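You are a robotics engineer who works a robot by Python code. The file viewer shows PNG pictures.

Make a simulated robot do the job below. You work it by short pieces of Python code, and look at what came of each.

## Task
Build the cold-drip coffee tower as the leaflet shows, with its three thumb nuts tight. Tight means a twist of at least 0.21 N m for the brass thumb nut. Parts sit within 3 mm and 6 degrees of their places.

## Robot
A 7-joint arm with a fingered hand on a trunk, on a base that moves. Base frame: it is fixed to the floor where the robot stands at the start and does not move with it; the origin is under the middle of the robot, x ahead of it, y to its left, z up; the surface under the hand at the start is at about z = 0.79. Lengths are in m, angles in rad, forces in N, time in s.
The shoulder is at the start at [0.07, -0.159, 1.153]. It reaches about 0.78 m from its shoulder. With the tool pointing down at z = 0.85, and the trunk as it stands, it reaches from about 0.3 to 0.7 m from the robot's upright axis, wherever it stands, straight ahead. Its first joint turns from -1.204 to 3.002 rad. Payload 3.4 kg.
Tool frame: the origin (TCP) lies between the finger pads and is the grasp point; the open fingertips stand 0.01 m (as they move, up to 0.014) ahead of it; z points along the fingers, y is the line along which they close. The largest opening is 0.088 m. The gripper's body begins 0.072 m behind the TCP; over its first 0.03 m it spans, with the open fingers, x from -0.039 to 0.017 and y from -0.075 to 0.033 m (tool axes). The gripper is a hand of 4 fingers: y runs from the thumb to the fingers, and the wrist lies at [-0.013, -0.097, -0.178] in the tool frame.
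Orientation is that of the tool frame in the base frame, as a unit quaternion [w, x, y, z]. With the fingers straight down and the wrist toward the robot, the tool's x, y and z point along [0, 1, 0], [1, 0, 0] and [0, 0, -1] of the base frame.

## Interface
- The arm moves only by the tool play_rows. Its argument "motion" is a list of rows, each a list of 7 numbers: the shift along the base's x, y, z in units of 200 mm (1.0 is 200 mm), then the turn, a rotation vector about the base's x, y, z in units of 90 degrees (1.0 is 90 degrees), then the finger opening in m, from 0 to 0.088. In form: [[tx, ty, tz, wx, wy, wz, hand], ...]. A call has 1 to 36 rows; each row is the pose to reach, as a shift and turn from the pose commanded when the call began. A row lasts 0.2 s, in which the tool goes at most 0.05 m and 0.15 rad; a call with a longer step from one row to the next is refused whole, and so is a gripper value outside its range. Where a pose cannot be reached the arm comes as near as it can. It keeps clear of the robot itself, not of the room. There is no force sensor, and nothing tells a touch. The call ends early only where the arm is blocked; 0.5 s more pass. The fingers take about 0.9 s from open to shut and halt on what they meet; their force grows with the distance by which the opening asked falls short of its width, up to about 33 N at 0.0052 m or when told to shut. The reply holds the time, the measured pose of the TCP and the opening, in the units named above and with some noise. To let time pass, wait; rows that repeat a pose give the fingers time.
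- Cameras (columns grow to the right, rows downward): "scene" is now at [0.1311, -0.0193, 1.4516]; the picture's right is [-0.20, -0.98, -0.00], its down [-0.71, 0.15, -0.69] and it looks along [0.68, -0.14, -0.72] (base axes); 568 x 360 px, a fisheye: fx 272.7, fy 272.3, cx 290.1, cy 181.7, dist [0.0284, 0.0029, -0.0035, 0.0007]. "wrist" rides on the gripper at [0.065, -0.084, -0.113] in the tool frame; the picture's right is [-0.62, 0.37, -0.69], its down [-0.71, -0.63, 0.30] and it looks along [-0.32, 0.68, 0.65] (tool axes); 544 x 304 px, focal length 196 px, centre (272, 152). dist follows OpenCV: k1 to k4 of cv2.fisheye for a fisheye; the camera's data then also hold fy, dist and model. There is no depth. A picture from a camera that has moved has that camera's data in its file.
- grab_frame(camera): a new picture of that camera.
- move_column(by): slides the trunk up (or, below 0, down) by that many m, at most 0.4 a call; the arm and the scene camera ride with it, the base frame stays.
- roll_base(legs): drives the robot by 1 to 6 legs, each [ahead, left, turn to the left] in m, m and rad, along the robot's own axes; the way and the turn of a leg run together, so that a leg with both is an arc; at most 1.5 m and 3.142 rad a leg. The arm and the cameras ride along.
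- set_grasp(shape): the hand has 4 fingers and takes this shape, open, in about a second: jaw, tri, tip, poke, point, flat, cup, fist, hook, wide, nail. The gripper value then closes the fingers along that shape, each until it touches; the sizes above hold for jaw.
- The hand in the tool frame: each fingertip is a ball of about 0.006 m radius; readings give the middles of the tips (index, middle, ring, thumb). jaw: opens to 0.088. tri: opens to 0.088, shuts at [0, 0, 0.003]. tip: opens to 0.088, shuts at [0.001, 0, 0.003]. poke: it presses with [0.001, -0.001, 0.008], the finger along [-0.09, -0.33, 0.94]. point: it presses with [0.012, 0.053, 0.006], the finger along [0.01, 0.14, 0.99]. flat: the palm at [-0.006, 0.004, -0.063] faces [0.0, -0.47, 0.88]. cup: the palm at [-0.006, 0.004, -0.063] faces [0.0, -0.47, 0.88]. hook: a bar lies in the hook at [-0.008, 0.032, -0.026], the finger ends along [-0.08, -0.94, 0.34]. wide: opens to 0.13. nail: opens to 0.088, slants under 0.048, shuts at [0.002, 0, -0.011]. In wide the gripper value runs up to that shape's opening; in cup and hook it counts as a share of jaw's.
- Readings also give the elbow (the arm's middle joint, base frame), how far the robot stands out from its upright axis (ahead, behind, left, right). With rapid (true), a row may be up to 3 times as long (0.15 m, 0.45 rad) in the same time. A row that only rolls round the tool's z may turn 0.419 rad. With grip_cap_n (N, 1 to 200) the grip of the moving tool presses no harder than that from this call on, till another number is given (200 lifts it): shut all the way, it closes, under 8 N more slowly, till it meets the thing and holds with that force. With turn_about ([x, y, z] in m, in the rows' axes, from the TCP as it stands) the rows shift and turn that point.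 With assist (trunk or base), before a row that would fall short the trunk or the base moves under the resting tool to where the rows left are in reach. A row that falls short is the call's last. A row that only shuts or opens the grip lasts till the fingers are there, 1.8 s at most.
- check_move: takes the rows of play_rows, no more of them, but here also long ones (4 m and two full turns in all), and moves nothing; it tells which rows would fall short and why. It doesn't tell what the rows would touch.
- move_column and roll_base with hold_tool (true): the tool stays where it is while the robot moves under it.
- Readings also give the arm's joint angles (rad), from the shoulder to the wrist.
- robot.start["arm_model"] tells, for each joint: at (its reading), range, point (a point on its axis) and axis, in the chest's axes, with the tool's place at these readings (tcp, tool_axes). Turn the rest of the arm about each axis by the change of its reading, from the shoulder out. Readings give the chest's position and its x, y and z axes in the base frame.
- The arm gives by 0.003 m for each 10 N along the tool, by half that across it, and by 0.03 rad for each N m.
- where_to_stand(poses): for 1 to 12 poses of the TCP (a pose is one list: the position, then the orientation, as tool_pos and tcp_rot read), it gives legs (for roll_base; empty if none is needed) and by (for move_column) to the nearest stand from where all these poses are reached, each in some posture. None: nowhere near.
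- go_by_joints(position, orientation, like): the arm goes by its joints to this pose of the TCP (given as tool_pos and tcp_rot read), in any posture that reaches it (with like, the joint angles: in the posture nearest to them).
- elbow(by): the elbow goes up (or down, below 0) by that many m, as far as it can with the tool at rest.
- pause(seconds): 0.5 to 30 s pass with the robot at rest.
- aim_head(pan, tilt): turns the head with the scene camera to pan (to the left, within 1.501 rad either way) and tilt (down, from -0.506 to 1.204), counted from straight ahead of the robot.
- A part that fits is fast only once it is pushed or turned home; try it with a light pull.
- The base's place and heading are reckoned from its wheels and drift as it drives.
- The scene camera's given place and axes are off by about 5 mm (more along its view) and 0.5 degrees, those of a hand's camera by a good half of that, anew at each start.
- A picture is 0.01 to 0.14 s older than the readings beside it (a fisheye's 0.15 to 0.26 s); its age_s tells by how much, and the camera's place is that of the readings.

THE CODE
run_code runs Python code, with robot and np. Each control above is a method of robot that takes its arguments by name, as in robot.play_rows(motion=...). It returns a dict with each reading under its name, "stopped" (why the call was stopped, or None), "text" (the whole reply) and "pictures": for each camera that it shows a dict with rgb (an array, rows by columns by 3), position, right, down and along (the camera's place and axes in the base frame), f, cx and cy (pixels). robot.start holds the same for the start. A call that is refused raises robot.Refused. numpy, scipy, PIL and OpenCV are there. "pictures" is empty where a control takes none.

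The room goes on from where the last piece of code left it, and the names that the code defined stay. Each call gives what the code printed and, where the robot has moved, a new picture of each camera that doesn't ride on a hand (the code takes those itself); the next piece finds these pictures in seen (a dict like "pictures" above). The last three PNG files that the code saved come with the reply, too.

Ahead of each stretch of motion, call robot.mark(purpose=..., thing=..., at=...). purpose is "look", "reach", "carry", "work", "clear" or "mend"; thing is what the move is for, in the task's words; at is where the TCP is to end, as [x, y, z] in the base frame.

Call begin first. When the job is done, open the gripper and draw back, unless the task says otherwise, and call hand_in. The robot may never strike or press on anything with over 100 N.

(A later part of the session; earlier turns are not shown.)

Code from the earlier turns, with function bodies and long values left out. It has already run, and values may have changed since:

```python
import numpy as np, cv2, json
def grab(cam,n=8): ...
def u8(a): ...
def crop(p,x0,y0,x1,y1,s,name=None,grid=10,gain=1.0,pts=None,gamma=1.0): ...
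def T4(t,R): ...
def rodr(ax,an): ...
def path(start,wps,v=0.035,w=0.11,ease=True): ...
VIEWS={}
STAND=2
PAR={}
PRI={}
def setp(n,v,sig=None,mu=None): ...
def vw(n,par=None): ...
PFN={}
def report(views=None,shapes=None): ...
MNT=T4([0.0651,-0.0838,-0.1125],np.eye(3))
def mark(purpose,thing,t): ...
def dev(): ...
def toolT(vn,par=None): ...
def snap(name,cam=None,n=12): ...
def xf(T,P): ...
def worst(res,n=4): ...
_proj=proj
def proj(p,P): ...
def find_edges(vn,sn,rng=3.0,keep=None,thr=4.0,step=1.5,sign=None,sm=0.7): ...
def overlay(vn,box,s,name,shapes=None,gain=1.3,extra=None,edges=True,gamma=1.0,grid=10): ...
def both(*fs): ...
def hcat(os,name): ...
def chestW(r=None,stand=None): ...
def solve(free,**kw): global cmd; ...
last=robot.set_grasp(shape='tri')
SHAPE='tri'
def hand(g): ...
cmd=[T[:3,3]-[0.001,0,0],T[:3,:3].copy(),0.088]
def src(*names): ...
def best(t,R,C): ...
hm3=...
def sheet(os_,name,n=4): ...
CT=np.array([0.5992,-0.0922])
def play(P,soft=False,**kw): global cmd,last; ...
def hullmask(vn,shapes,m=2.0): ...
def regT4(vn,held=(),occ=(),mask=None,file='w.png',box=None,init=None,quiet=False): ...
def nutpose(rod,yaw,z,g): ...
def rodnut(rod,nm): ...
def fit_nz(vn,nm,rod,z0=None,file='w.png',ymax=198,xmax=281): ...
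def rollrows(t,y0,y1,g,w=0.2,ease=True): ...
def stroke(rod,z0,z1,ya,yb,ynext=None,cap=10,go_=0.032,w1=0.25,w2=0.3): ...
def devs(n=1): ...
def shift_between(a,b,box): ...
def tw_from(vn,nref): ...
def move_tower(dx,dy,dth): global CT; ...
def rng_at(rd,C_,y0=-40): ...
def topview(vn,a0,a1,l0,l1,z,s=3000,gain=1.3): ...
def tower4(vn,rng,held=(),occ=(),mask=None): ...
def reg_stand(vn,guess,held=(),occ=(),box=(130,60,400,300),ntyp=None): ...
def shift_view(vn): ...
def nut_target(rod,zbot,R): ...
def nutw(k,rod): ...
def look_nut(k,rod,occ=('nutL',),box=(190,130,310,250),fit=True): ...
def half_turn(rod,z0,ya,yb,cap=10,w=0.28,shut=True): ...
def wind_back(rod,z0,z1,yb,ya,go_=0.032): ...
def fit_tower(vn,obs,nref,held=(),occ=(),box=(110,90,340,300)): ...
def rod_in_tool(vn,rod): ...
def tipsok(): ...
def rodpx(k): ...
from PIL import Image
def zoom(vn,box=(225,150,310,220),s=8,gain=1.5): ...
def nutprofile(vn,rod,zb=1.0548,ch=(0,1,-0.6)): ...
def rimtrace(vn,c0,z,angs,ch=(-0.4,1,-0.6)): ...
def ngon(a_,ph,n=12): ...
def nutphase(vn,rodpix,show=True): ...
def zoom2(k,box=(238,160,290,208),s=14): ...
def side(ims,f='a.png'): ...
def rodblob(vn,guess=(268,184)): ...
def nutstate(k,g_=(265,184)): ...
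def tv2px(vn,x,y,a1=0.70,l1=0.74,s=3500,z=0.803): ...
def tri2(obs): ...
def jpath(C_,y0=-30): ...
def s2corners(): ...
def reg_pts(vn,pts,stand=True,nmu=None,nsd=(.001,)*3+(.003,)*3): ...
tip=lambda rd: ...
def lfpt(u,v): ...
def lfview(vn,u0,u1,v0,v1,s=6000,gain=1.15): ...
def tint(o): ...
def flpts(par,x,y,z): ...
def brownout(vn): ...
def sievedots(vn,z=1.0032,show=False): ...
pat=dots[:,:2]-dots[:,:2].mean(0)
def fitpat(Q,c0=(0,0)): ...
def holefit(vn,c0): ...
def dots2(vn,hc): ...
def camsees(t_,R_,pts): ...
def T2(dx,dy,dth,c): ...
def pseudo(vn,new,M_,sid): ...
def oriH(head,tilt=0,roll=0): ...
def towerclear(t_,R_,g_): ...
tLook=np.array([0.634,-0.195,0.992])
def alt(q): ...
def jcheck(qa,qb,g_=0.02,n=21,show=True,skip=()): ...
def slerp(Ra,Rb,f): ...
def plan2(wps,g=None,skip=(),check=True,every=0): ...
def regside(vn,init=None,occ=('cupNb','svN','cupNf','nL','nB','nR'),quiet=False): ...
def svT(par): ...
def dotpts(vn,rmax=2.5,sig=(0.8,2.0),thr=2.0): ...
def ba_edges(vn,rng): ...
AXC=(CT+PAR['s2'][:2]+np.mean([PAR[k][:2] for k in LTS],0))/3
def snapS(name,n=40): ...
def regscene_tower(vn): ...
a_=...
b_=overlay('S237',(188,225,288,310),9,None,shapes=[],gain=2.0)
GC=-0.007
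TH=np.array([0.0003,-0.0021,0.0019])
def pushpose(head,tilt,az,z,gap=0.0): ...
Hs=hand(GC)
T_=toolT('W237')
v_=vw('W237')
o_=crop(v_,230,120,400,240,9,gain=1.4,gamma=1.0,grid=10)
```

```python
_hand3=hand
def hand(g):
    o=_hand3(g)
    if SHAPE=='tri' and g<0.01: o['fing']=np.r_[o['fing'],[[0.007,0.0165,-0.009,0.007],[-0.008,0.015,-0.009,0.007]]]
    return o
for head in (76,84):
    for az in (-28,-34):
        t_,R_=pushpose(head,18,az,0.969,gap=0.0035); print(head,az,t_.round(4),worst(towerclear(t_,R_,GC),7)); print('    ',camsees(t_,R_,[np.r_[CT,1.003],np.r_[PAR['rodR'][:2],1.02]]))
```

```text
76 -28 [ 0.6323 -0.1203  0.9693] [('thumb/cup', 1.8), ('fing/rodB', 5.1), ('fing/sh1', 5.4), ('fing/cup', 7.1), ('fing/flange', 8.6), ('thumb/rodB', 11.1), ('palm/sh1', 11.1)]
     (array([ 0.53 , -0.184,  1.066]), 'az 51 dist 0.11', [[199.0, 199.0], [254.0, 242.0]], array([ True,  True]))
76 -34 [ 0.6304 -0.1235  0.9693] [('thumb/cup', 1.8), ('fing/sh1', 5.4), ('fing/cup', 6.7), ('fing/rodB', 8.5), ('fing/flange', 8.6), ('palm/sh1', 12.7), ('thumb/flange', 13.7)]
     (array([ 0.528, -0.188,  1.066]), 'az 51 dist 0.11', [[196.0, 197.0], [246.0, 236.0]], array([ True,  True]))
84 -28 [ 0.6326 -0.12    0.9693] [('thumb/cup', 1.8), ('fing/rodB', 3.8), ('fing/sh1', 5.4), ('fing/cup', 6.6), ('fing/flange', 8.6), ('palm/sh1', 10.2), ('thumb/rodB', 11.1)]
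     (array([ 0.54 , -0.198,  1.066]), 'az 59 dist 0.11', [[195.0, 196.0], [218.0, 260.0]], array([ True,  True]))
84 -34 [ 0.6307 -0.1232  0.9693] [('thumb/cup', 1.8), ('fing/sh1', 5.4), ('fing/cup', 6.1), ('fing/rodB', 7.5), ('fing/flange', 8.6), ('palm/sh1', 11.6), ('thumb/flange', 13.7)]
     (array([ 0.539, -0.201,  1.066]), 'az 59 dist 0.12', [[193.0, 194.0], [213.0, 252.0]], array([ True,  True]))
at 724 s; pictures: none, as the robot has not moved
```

```python
def pushpose(head,tilt,az,z,gap=0.0,roll=0):
    R_=oriH(head,tilt,roll); ball=np.r_[PAR['cupN']+(0.032+gap)*np.array([np.cos(np.radians(az)),np.sin(np.radians(az))]),z]; return ball-R_@TH,R_
def sight(c_,X):
    s=np.linspace(0,0.97,200)[:,None]; P=c_+(X-c_)*s; L=(P-np.r_[CT,0])@rodr([0,0,1],-PAR['sw'][5]).T
    hit2=((L[:,0]>-0.05)&(L[:,0]<0.075)&(abs(L[:,1])<0.075)&(L[:,2]>1.043)&(L[:,2]<1.053)).any(); hitR=((np.hypot(*(P[:,:2]-PAR['ltrodR'][:2]).T)<0.009)&(P[:,2]<1.05)).any()
    return 'S' if hit2 else 'R' if hitR else '.'
for head in (84,92):
  for tilt,roll in ((14,0),(14,15),(14,-15),(14,-25),(20,-25)):
    t_,R_=pushpose(head,tilt,-33,0.971,gap=0.0035,roll=roll); c_=(T4(t_,R_)@MNT)[:3,3]; dts=[xf(svT(PAR),np.r_[p,0]) for p in pat]
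    print(head,tilt,roll,c_.round(3),''.join(sight(c_,X) for X in dts),sight(c_,t_),worst(towerclear(t_,R_,GC),5),best(t_,R_,chestW())[:2])
```

```text
84 14 0 [ 0.538 -0.207  1.061] .SRR...SSSSRRRR... . [('thumb/cup', 1.8), ('fing/sh1', 5.1), ('fing/cup', 6.3), ('fing/rodB', 7.3), ('palm/sh1', 8.4)] (100, 0.53)
84 14 15 [ 0.558 -0.204  1.08 ] SSSSSSSSSSSSSSSSSS . [('thumb/cup', 1.8), ('fing/sh1', 2.3), ('palm/sh1', 5.5), ('fing/cup', 5.9), ('fing/rodB', 6.7)] (100, 0.48)
84 14 -15 [ 0.524 -0.211  1.039] RRRRRR.RRRRRRRR... . [('thumb/cup', 1.9), ('fing/cup', 4.5), ('fing/sh1', 7.5), ('fing/rodB', 7.6), ('fing/sieve', 11.3)] (100, 0.62)
84 14 -25 [ 0.518 -0.215  1.022] RRRRRR.RRRRRRRRR.. . [('thumb/cup', 2.0), ('fing/cup', 3.2), ('fing/rodB', 7.4), ('fing/sh1', 8.0), ('fing/sieve', 10.4)] (100, 0.68)
84 20 -25 [ 0.518 -0.209  1.033] RRRRRRRRRRRRRRRR.. . [('thumb/cup', 2.0), ('fing/cup', 2.9), ('fing/rodB', 6.5), ('fing/sieve', 10.1), ('fing/sh1', 11.8)] (100, 0.63)
92 14 0 [ 0.551 -0.219  1.061] ...........RR..... . [('thumb/cup', 1.9), ('fing/rodB', 4.9), ('fing/sh1', 5.1), ('fing/cup', 5.7), ('palm/sh1', 6.9)] (100, 0.63)
92 14 15 [ 0.57  -0.214  1.08 ] SSSSSSSSSSSSSSSSSS . [('thumb/cup', 1.8), ('fing/sh1', 2.3), ('palm/sh1', 4.0), ('fing/rodB', 5.3), ('fing/cup', 5.8)] (100, 0.57)
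92 14 -15 [ 0.537 -0.225  1.039] ..R......RRRRR.... . [('thumb/cup', 1.9), ('fing/cup', 4.0), ('fing/rodB', 5.0), ('fing/sh1', 7.5), ('fing/sieve', 11.1)] (90, 0.71)
92 14 -25 [ 0.532 -0.229  1.022] ..RR.....RRRRR.... . [('thumb/cup', 2.0), ('fing/cup', 2.7), ('fing/rodB', 5.7), ('fing/sh1', 8.0), ('fing/sieve', 10.2)] (90, 0.79)
92 20 -25 [ 0.532 -0.223  1.033] .RRR.....RRRRR.... . [('thumb/cup', 2.0), ('fing/cup', 2.3), ('fing/rodB', 4.4), ('fing/sieve', 9.9), ('fing/sh1', 11.8)] (90, 0.73)
at 724 s; pictures: none, as the robot has not moved
```

```python
off_=toolT('W237')[:3,3]-cmd[0]; print((off_*1000).round(1))
t_,RP=pushpose(92,14,-33,0.971,gap=0.004,roll=-8); t_=t_-off_
wps=[(t_+[0.0015,-0.035,0.006],RP,0.0),(t_,RP,0.0)]; plan2(wps,g=GC); mark('mend','amber cup',t_)
P_=path(cmd,wps,0.018,0.1); play(P_+[P_[-1]]*2); dev(); snap('W238',n=20)
def side_look(vn,prev,box=(110,120,330,304)):
    setp('n_'+vn,PAR['n_'+prev],[.002]*3+[.002]*3,mu=np.r_[PAR['n_'+prev][:3],PAR['n_W237'][3:]]); sh=['ltrodR','ltrodB','sw.box','s2.box','s2.top','qB','qR']
    for rng in (3,2,1.5,1.1):
        m0=both(hm3,hullmask(vn,['qL','qB','qR'],2.5)); front=hullmask(vn,['ltrodR'],2); top=hullmask(vn,['s2.box'],2); mid=hullmask(vn,['cupNb','svN','cupNf'],3); hnd=lambda e,n:~((e[:,0]>243)&(e[:,1]<215))
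        find_edges(vn,'ltrodR',rng,thr=4,keep=both(both(m0,top),hullmask(vn,['ltrodL'],2)),step=2.0); find_edges(vn,'ltrodB',rng,thr=4,keep=both(both(m0,hnd),both(top,mid)),step=1.5)
        find_edges(vn,'sw.box',rng,thr=4,keep=both(both(m0,hnd),both(both(front,mid),hullmask(vn,['ltrodB'],2))),step=2.5); dark=lambda e,n:(n[:,1]>0.2)
        find_edges(vn,'s2.box',rng,thr=6,keep=both(m0,dark),step=2.5); find_edges(vn,'s2.top',rng,thr=6,keep=both(m0,dark),step=2.5)
        for nm in ('qB','qR'): find_edges(vn,nm,rng,thr=5,step=1.5,keep=hm3)
        solve(['n_'+vn],views=[vn],shapes=sh,show=False)
    p0=PAR['svP'].copy(); dotpts(vn,rmax=2.0); PRI['svP']=(p0,np.array([.004,.004,.0002,.003,.003,.2])); solve(['svP'],views=[vn],shapes=['sd%d'%i for i in range(18)],show=False)
    T_=toolT(vn); th=xf(T_,last['fingertips'][3]); d=th[:2]-PAR['cupN']
    print('n',(PAR['n_'+vn]*1000).round(1),'tool-cmd',((T_[:3,3]-cmd[0])*1000).round(1),'sieve - axis',((PAR['svP'][:2]-AXC)*1000).round(1),'rot %.1f'%np.degrees(PAR['svP'][5]),'thumb r %.1f az %.0f'%(np.hypot(*d)*1000,np.degrees(np.arctan2(d[1],d[0]))),worst(towerclear(T_[:3,3],T_[:3,:3],GC),4))
    overlay(vn,box,8,'a.png',shapes=sh+['svN','cupNb'],extra=[PFN['sd%d'%i](PAR,vn) for i in range(18)],gain=1.4)
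sv0=PAR['svP'].copy(); print('before',((sv0[:2]-AXC)*1000).round(1)); side_look('W238','W237')
```

```text
[ 0.4  1.6 -0.6]
[('fing/nutB', 2.9), ('thumb/cup', 3.0), ('fing/cup', 5.7), ('fing/rodB', 6.6), ('fing/sh1', 7.8), ('palm/sh1', 10.5)] | margin [1.39 1.31 1.46 0.64 1.38 1.52 0.96] | q [ 1.37  0.91  1.1   1.85  1.48 -0.46 -2.04] maxstep 0.07 min|q6| 0.46 | every row is in reach
t 725.8 pos [ 0.6304 -0.1218  0.9721] err mm [-1.   2.5  0. ] mrad [ 3.  2. -5.] open 0.0001 stopped None
  actual [ 0.6306 -0.1215  0.9722] dev mm [-0.8  2.8  0.1] mrad [ 3.   1.8 -3.4]
before [ 2.6 -1.4]
W238 dots 14 shift 0.0 0.0
n [ 0.3  0.1 -0.3 -0.6  3.4 -8.5] tool-cmd [-0.6  1.9 -0.4] sieve - axis [ 2.9 -1. ] rot 7.6 thumb r 35.0 az -34 [('thumb/cup', 1.4), ('fing/cup', 4.3), ('fing/rodB', 5.2), ('fing/sh1', 7.7)]
at 726 s; pictures: scene, a.png
```

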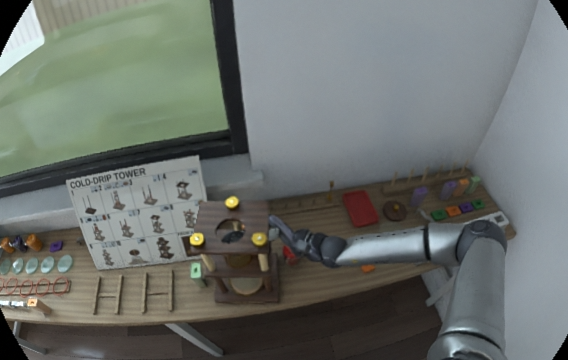

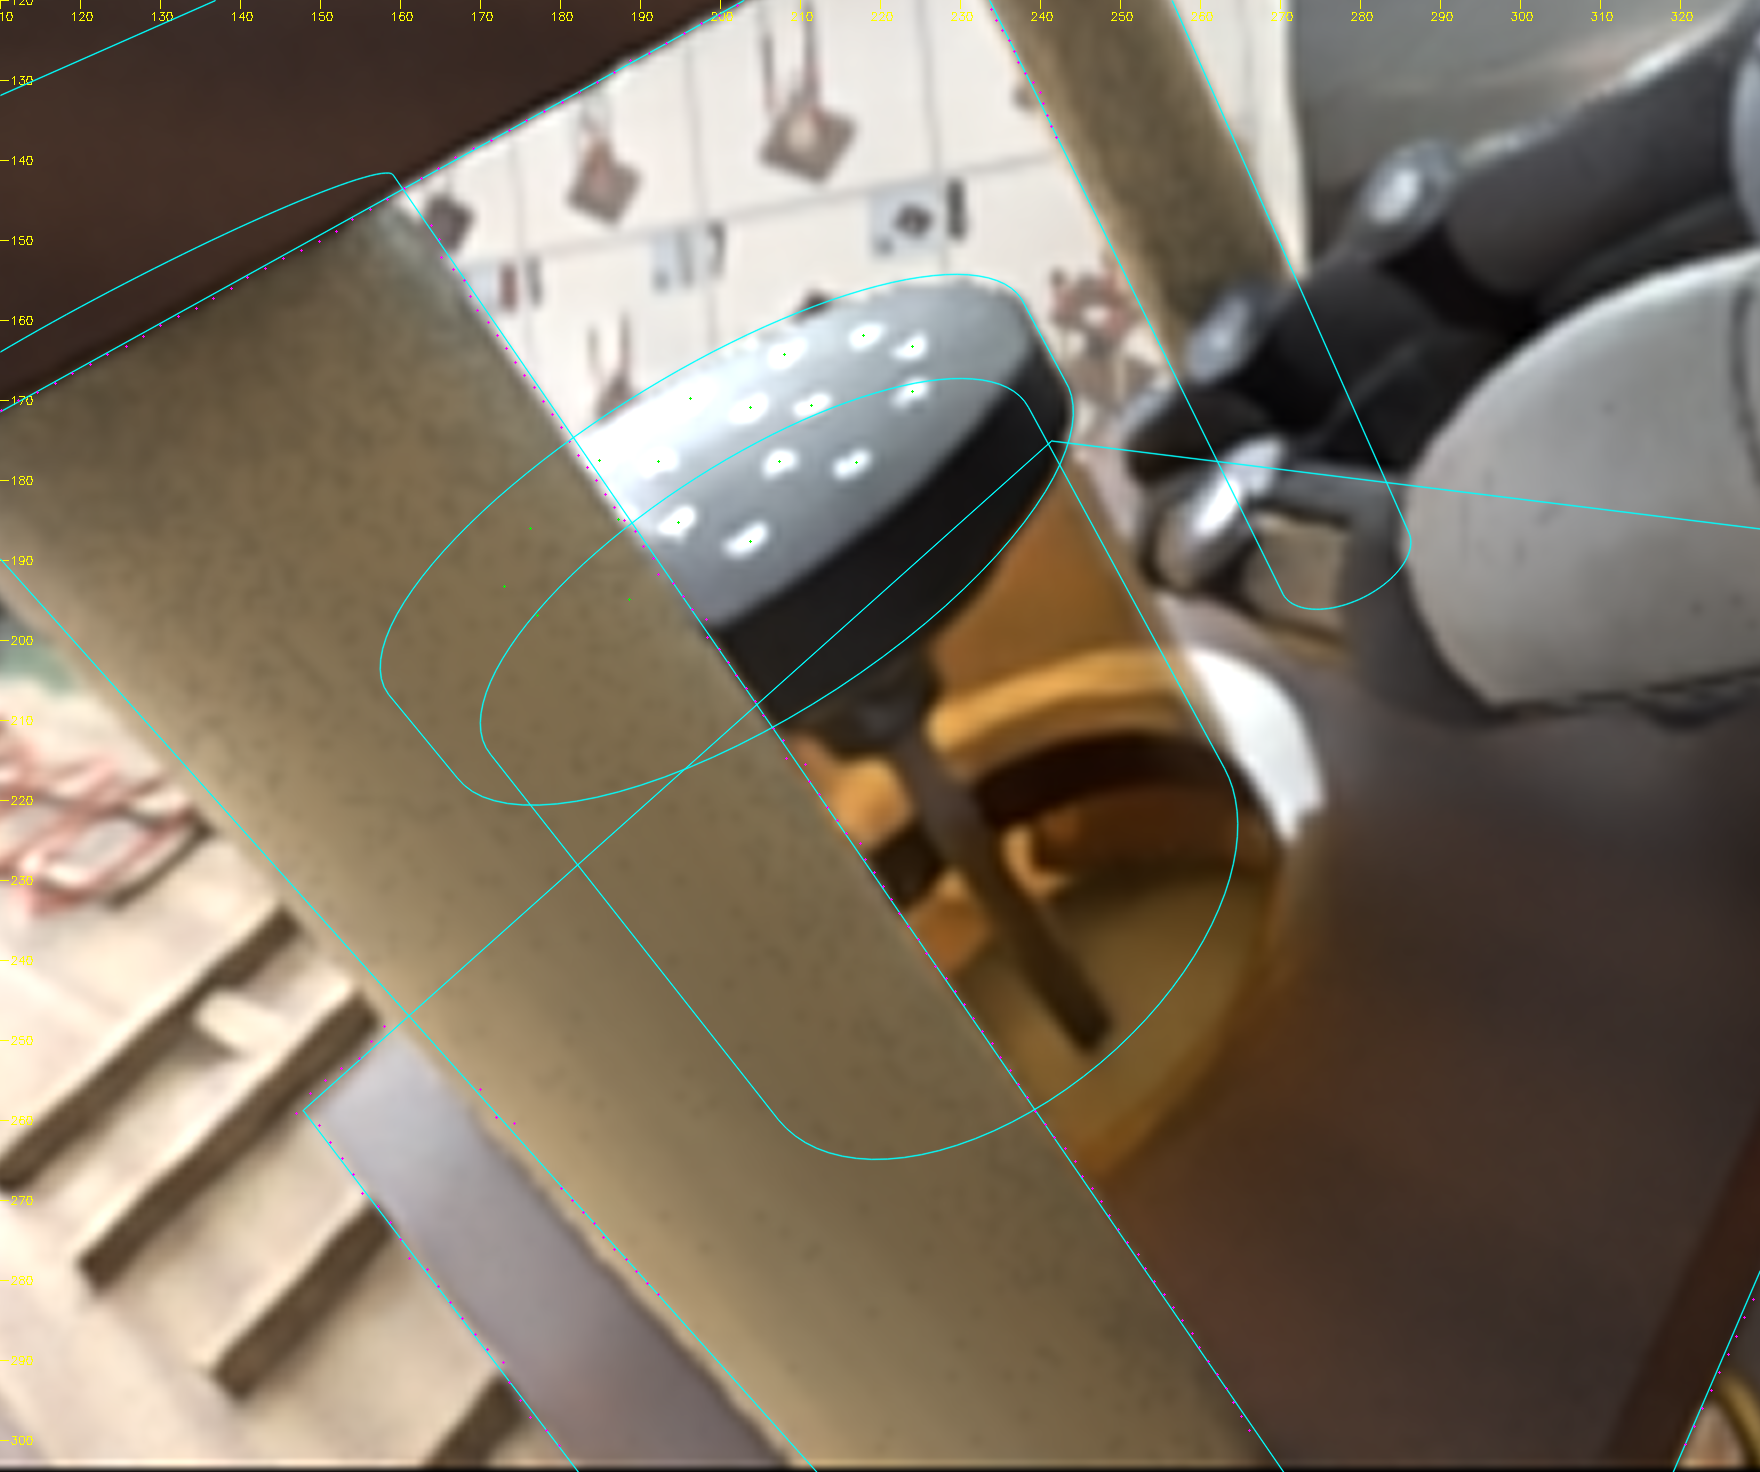

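```python
PAR['cupN'][0]+=0.0006
t0_=cmd[0].copy(); dirp=np.array([-1,0.03,0]); play([(t0_+dirp*d,RP,0.0) for d in (0.0015,0.003,0.0045,0.0045,0.0045)]); dev(); snap('W239',n=20); side_look('W239','W238')
```

```text
t 726.9 pos [ 0.6263 -0.1232  0.9721] err mm [-0.5  0.9  0. ] mrad [ 3.  2. -5.] open 0.0001 stopped None
  actual [ 0.6262 -0.122   0.9713] dev mm [-0.6  2.1 -0.7] mrad [ 2.6  1.5 -3.8]
W239 dots 10 shift -2.5 1.0
n [ 0.1  0.2  0.1  1.8  4.6 -5. ] tool-cmd [-0.1  1.4 -1.1] sieve - axis [1.5 0.7] rot 7.6 thumb r 32.2 az -40 [('thumb/cup', -2.1), ('fing/cup', 0.4), ('fing/sh1', 6.8), ('fing/rodB', 7.6)]
at 727 s; pictures: scene, a.png
```

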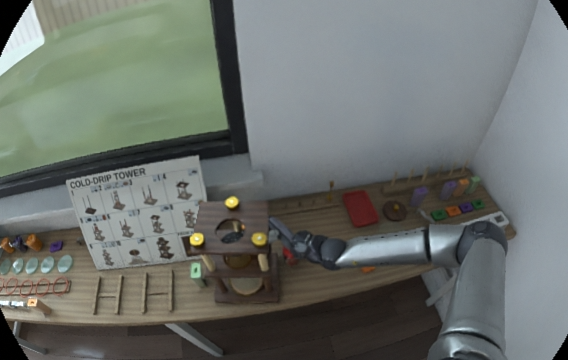

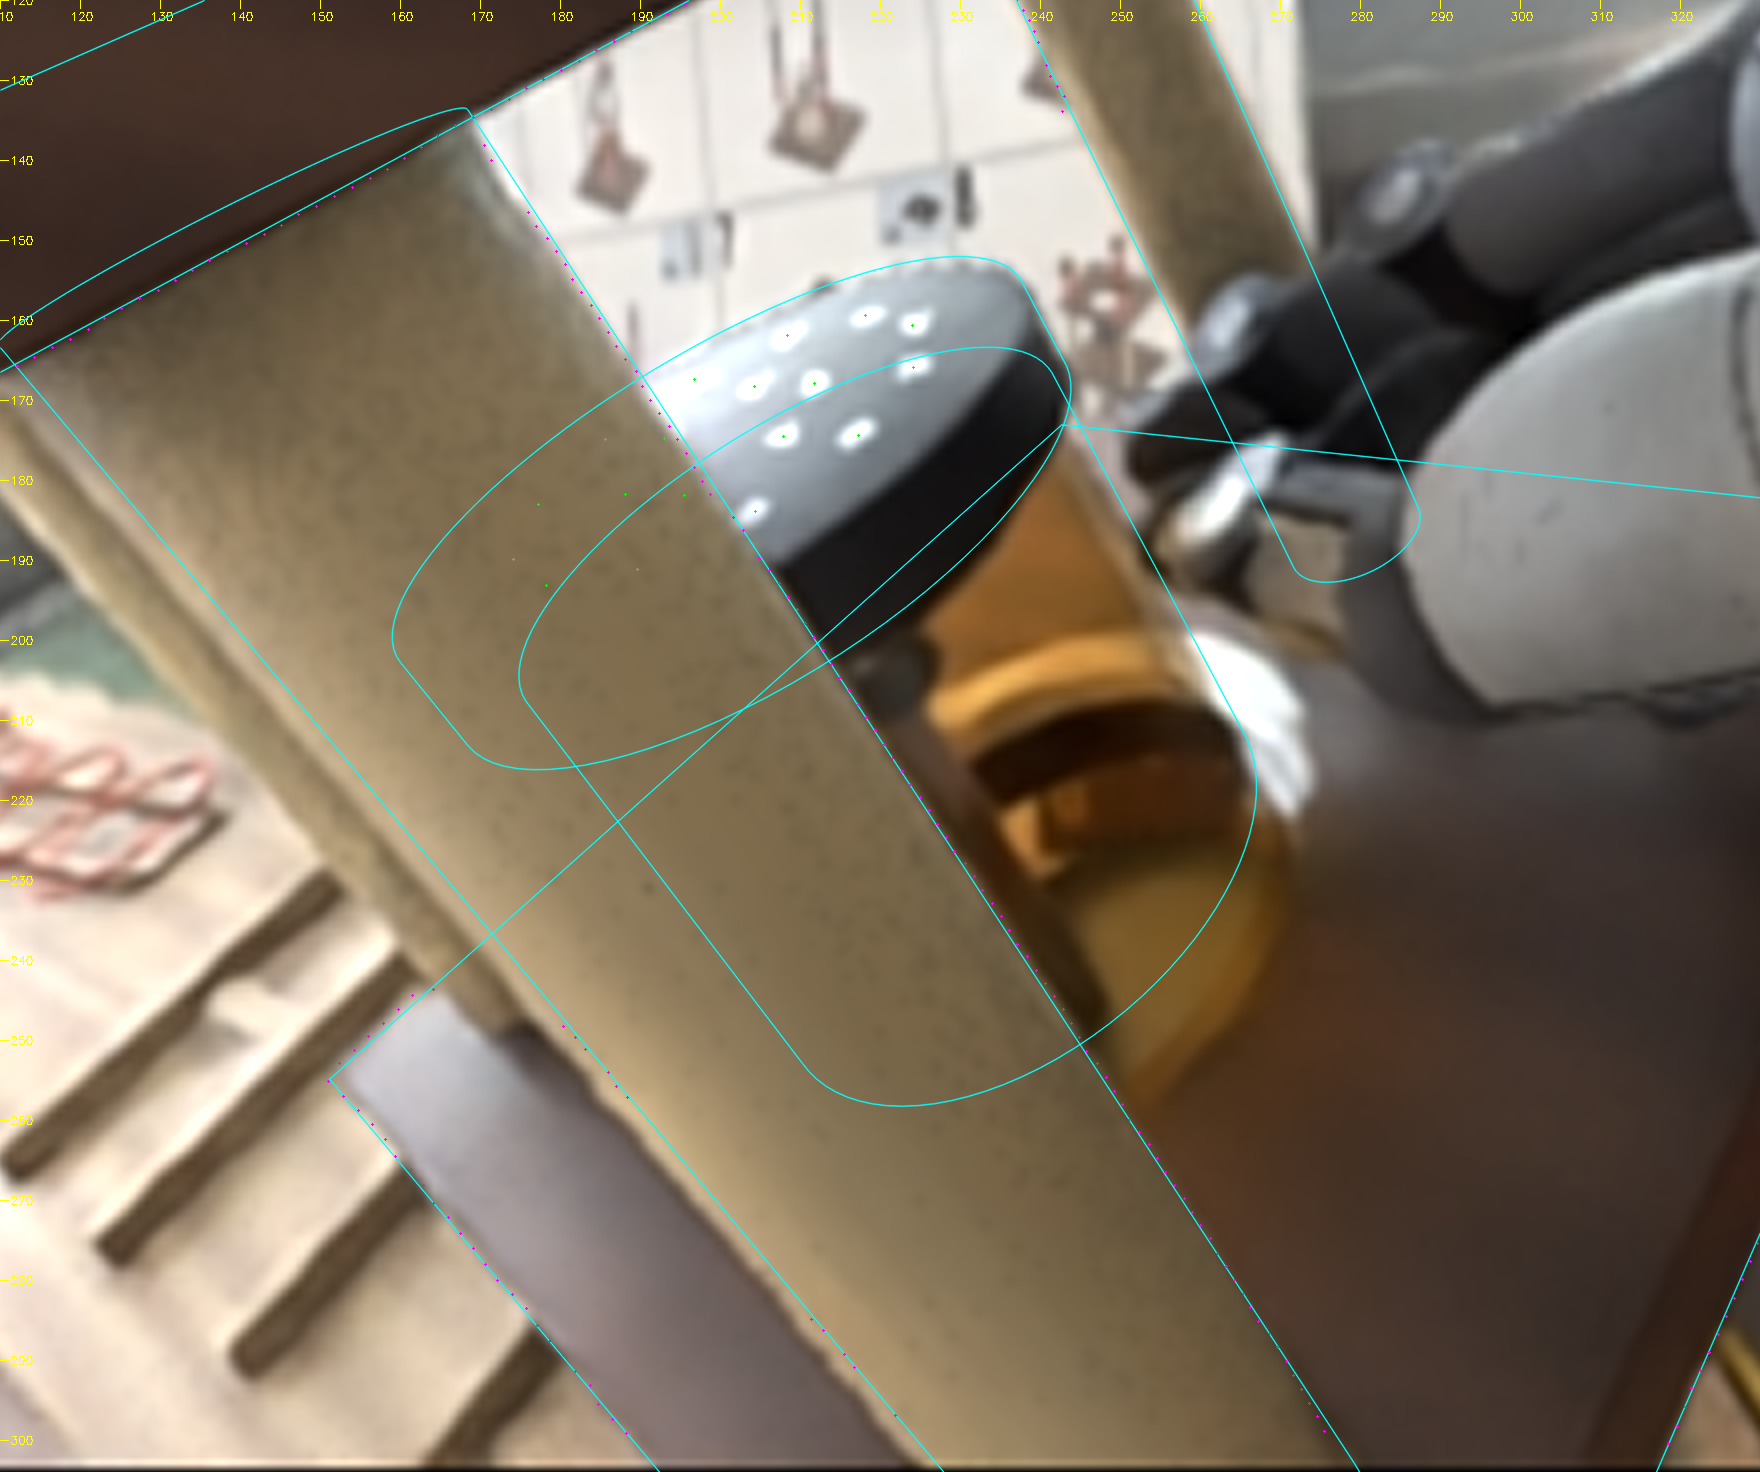

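```python
snapS('S239'); PAR['n_S239'][:]=PAR['n_S237']; regscene_tower('S239')
def tv(vn,z,half=0.05,s=6000,c=None):
    c=AXC if c is None else c; aa,ll=np.meshgrid(np.arange(half,-half,-1/s),np.arange(half,-half,-1/s),indexing='ij'); v_=vw(vn); X=np.stack([aa+c[0],ll+c[1],np.full_like(aa,z)],-1).reshape(-1,3)
    uv=_proj(v_,X).reshape(*aa.shape,2).astype(np.float32); return cv2.remap(v_['rgb'].astype(np.float32),uv[...,0],uv[...,1],cv2.INTER_CUBIC)
def tvc(vn,z,rs,gain=1.8,**k):
    o=u8(np.clip(tv(vn,z,**k)*gain,0,255)).copy(); n=o.shape[0]//2
    for r_ in rs: cv2.circle(o,(n,n),int(r_*6000),(0,255,255),1,cv2.LINE_AA)
    cv2.putText(o,'%s z=%.3f'%(vn,z),(5,18),0,0.6,(255,255,0),1); return o
sheet([tvc('S237',0.946,[0.0337]),tvc('S239',0.946,[0.0337]),tvc('S237',1.0027,[0.0286]),tvc('S239',1.0027,[0.0286])],'a.png',2)
def ecc(A,B,box):
    x0,y0,x1,y1=box; W_=np.eye(2,3,dtype=np.float32); cc,W_=cv2.findTransformECC(A[y0:y1,x0:x1],B[y0:y1,x0:x1],W_,cv2.MOTION_TRANSLATION,(3,200,1e-6),None,1); return (-W_[::-1,2]/6).round(2),round(cc,3)
A=tv('S237',0.946); B=tv('S239',0.946); ch=lambda I:(I[...,1]-I[...,2]).astype(np.float32)
print('flange shift a,l mm',ecc(ch(A),ch(B),(60,335,540,560)))
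```

```text
('S239', 'ltrodL') 38 mean -0.01 mad 0.14; ('S239', 'ltrodR') 37 mean -0.02 mad 0.12; ('S239', 's2.top') 127 mean 0.08 mad 0.20; ('S239', 'sw.box') 73 mean 0.12 mad 0.28; ('S239', 'qL') 31 mean 0.05 mad 0.15; ('S239', 'qB') 29 mean -0.20 mad 0.20; ('S239', 'qR') 41 mean -0.22 mad 0.22; 
[ 0.1 -0.2 -2.7  0.1 -3.  -1.2]
flange shift a,l mm (array([-1.99,  2.02], dtype=float32), 0.982)
at 727 s; pictures: a.png
```

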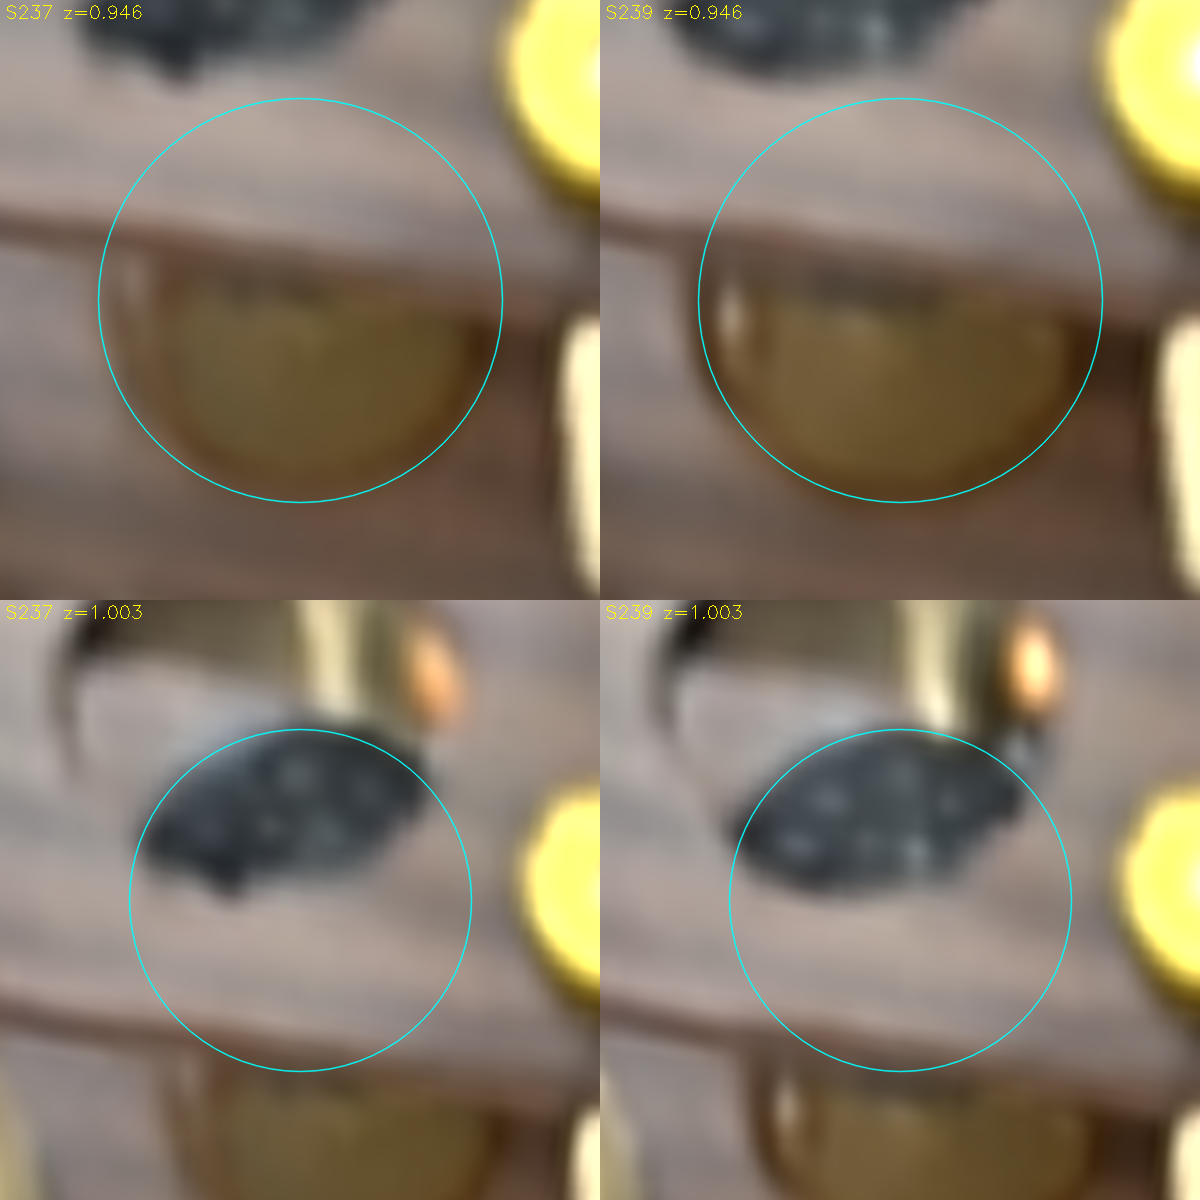

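```python
wps=[(cmd[0]+[0.004,-0.004,0],RP,0.0),(cmd[0]+[0.007,-0.035,0.005],RP,0.0),(tLook+[0.012,-0.01,0],oriH(94,12,-4),0.0)]
plan2(wps,g=GC,check=False); mark('clear','amber cup',wps[-1][0]); P_=path(cmd,wps,0.02,0.1); play(P_+[P_[-1]]); dev(); snap('W240',n=20); side_look('W240','W237',box=(90,130,310,304))
```

```text
[('thumb/cup', 4.2), ('fing/nutB', 6.3), ('fing/cup', 6.5), ('fing/sh1', 7.8), ('fing/rodB', 10.0), ('palm/sh1', 11.8)] | margin [1.35 1.32 1.47 0.66 1.4  1.44 0.98] | q [ 1.61  1.04  0.87  1.77  1.05 -0.56 -1.44] maxstep 0.09 min|q6| 0.46 | 
t 728.8 pos [ 0.6443 -0.2036  0.9919] err mm [-1.7  1.4 -0.1] mrad [-5. -1.  0.] open 0.0001 stopped None
  actual [ 0.6444 -0.2029  0.9914] dev mm [-1.6  2.1 -0.6] mrad [-4.5  0.2  0.1]
W240 dots 17 shift 0.0 0.0
n [  0.4  -0.7  -1.3   3.6   4.7 -10.1] tool-cmd [-0.9  0.1  0.2] sieve - axis [1.2 0.1] rot 8.0 thumb r 111.6 az -67 [('fing/sh2', 39.6), ('fing/sh1', 39.7), ('thumb/sh1', 45.1), ('thumb/sh2', 46.9)]
at 729 s; pictures: scene, a.png
```

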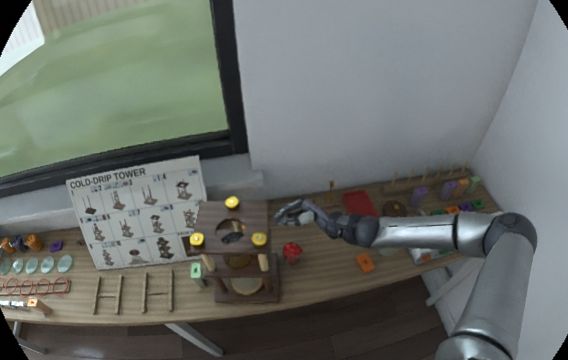

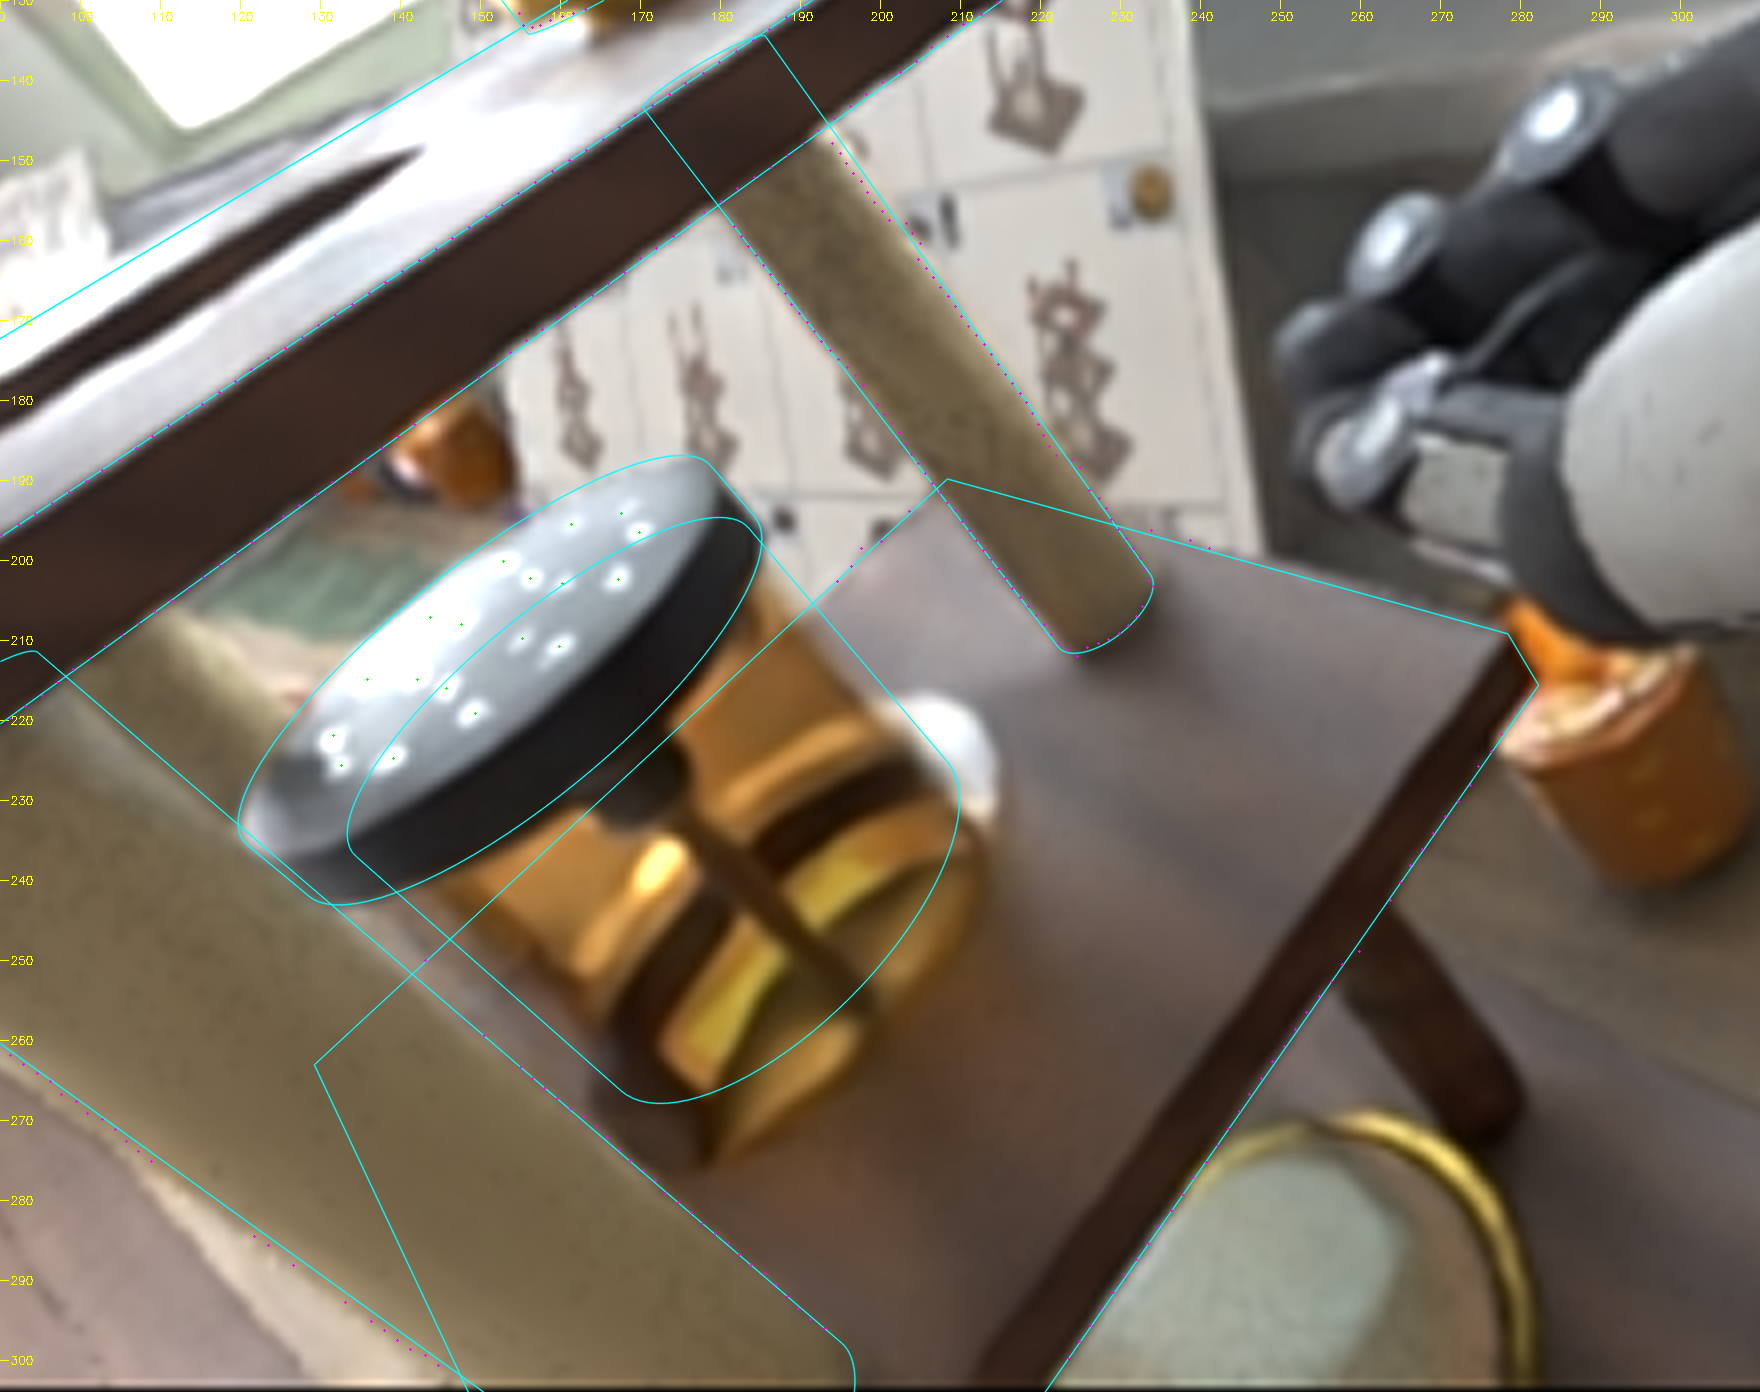

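```python
p_=snapS('S241')
Image.fromarray(cv2.resize(u8(np.clip(p_['rgb']*1.2,0,255)),None,fx=3,fy=3,interpolation=cv2.INTER_CUBIC)).save('a.png')
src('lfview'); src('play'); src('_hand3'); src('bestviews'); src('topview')
```

```text
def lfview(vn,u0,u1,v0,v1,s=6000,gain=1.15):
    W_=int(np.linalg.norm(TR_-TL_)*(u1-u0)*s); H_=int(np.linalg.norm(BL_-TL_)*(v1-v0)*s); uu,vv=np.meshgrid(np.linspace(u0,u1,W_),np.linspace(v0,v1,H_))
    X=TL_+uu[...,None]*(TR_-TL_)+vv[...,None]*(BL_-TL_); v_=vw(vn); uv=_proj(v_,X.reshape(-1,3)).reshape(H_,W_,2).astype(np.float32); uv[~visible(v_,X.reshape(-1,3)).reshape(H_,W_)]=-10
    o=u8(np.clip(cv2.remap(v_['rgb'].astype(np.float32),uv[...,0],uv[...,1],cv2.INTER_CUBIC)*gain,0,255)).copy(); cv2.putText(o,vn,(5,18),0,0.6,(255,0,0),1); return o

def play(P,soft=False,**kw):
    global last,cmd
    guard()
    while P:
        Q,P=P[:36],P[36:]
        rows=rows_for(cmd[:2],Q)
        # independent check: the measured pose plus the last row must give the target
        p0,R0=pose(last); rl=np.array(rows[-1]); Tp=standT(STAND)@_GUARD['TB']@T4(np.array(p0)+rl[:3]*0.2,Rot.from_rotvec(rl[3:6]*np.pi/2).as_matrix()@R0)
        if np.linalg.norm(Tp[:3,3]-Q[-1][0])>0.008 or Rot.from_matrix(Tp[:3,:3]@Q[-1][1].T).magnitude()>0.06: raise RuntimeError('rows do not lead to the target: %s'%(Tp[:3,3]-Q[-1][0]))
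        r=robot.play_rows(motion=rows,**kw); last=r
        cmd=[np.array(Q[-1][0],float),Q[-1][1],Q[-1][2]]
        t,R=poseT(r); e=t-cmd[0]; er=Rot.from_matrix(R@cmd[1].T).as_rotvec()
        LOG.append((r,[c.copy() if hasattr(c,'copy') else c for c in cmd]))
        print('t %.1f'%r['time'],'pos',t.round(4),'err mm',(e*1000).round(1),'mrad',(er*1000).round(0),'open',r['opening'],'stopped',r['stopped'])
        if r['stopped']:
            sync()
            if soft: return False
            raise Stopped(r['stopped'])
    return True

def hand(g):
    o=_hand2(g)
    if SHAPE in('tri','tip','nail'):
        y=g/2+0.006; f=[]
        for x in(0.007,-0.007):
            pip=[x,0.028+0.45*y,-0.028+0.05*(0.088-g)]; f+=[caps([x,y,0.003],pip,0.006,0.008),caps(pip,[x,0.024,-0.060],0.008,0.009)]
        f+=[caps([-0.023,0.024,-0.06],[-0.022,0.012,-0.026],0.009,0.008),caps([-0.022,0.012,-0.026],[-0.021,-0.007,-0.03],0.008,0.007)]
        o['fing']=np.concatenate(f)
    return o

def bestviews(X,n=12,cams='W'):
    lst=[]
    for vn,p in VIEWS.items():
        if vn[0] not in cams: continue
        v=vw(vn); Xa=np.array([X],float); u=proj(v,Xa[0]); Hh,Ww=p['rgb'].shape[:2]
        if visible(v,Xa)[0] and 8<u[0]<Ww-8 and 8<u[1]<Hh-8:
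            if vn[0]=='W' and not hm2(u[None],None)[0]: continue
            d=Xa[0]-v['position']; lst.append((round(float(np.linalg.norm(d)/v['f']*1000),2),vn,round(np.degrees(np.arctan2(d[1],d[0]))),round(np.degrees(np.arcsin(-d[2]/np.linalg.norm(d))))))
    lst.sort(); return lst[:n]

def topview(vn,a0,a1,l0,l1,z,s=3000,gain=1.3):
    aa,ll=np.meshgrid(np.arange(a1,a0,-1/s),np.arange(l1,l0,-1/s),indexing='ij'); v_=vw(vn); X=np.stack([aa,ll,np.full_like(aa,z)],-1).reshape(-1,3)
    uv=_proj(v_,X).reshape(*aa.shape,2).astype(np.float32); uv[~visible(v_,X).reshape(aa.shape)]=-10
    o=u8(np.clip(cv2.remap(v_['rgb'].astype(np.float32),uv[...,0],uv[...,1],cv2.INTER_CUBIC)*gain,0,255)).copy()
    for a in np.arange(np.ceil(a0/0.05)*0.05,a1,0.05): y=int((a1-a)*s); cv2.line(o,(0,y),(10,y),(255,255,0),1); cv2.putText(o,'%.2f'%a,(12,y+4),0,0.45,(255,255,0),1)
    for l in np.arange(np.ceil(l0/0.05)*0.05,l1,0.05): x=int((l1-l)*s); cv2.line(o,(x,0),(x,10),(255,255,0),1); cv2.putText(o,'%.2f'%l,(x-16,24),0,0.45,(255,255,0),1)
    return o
at 729 s; pictures: a.png
```

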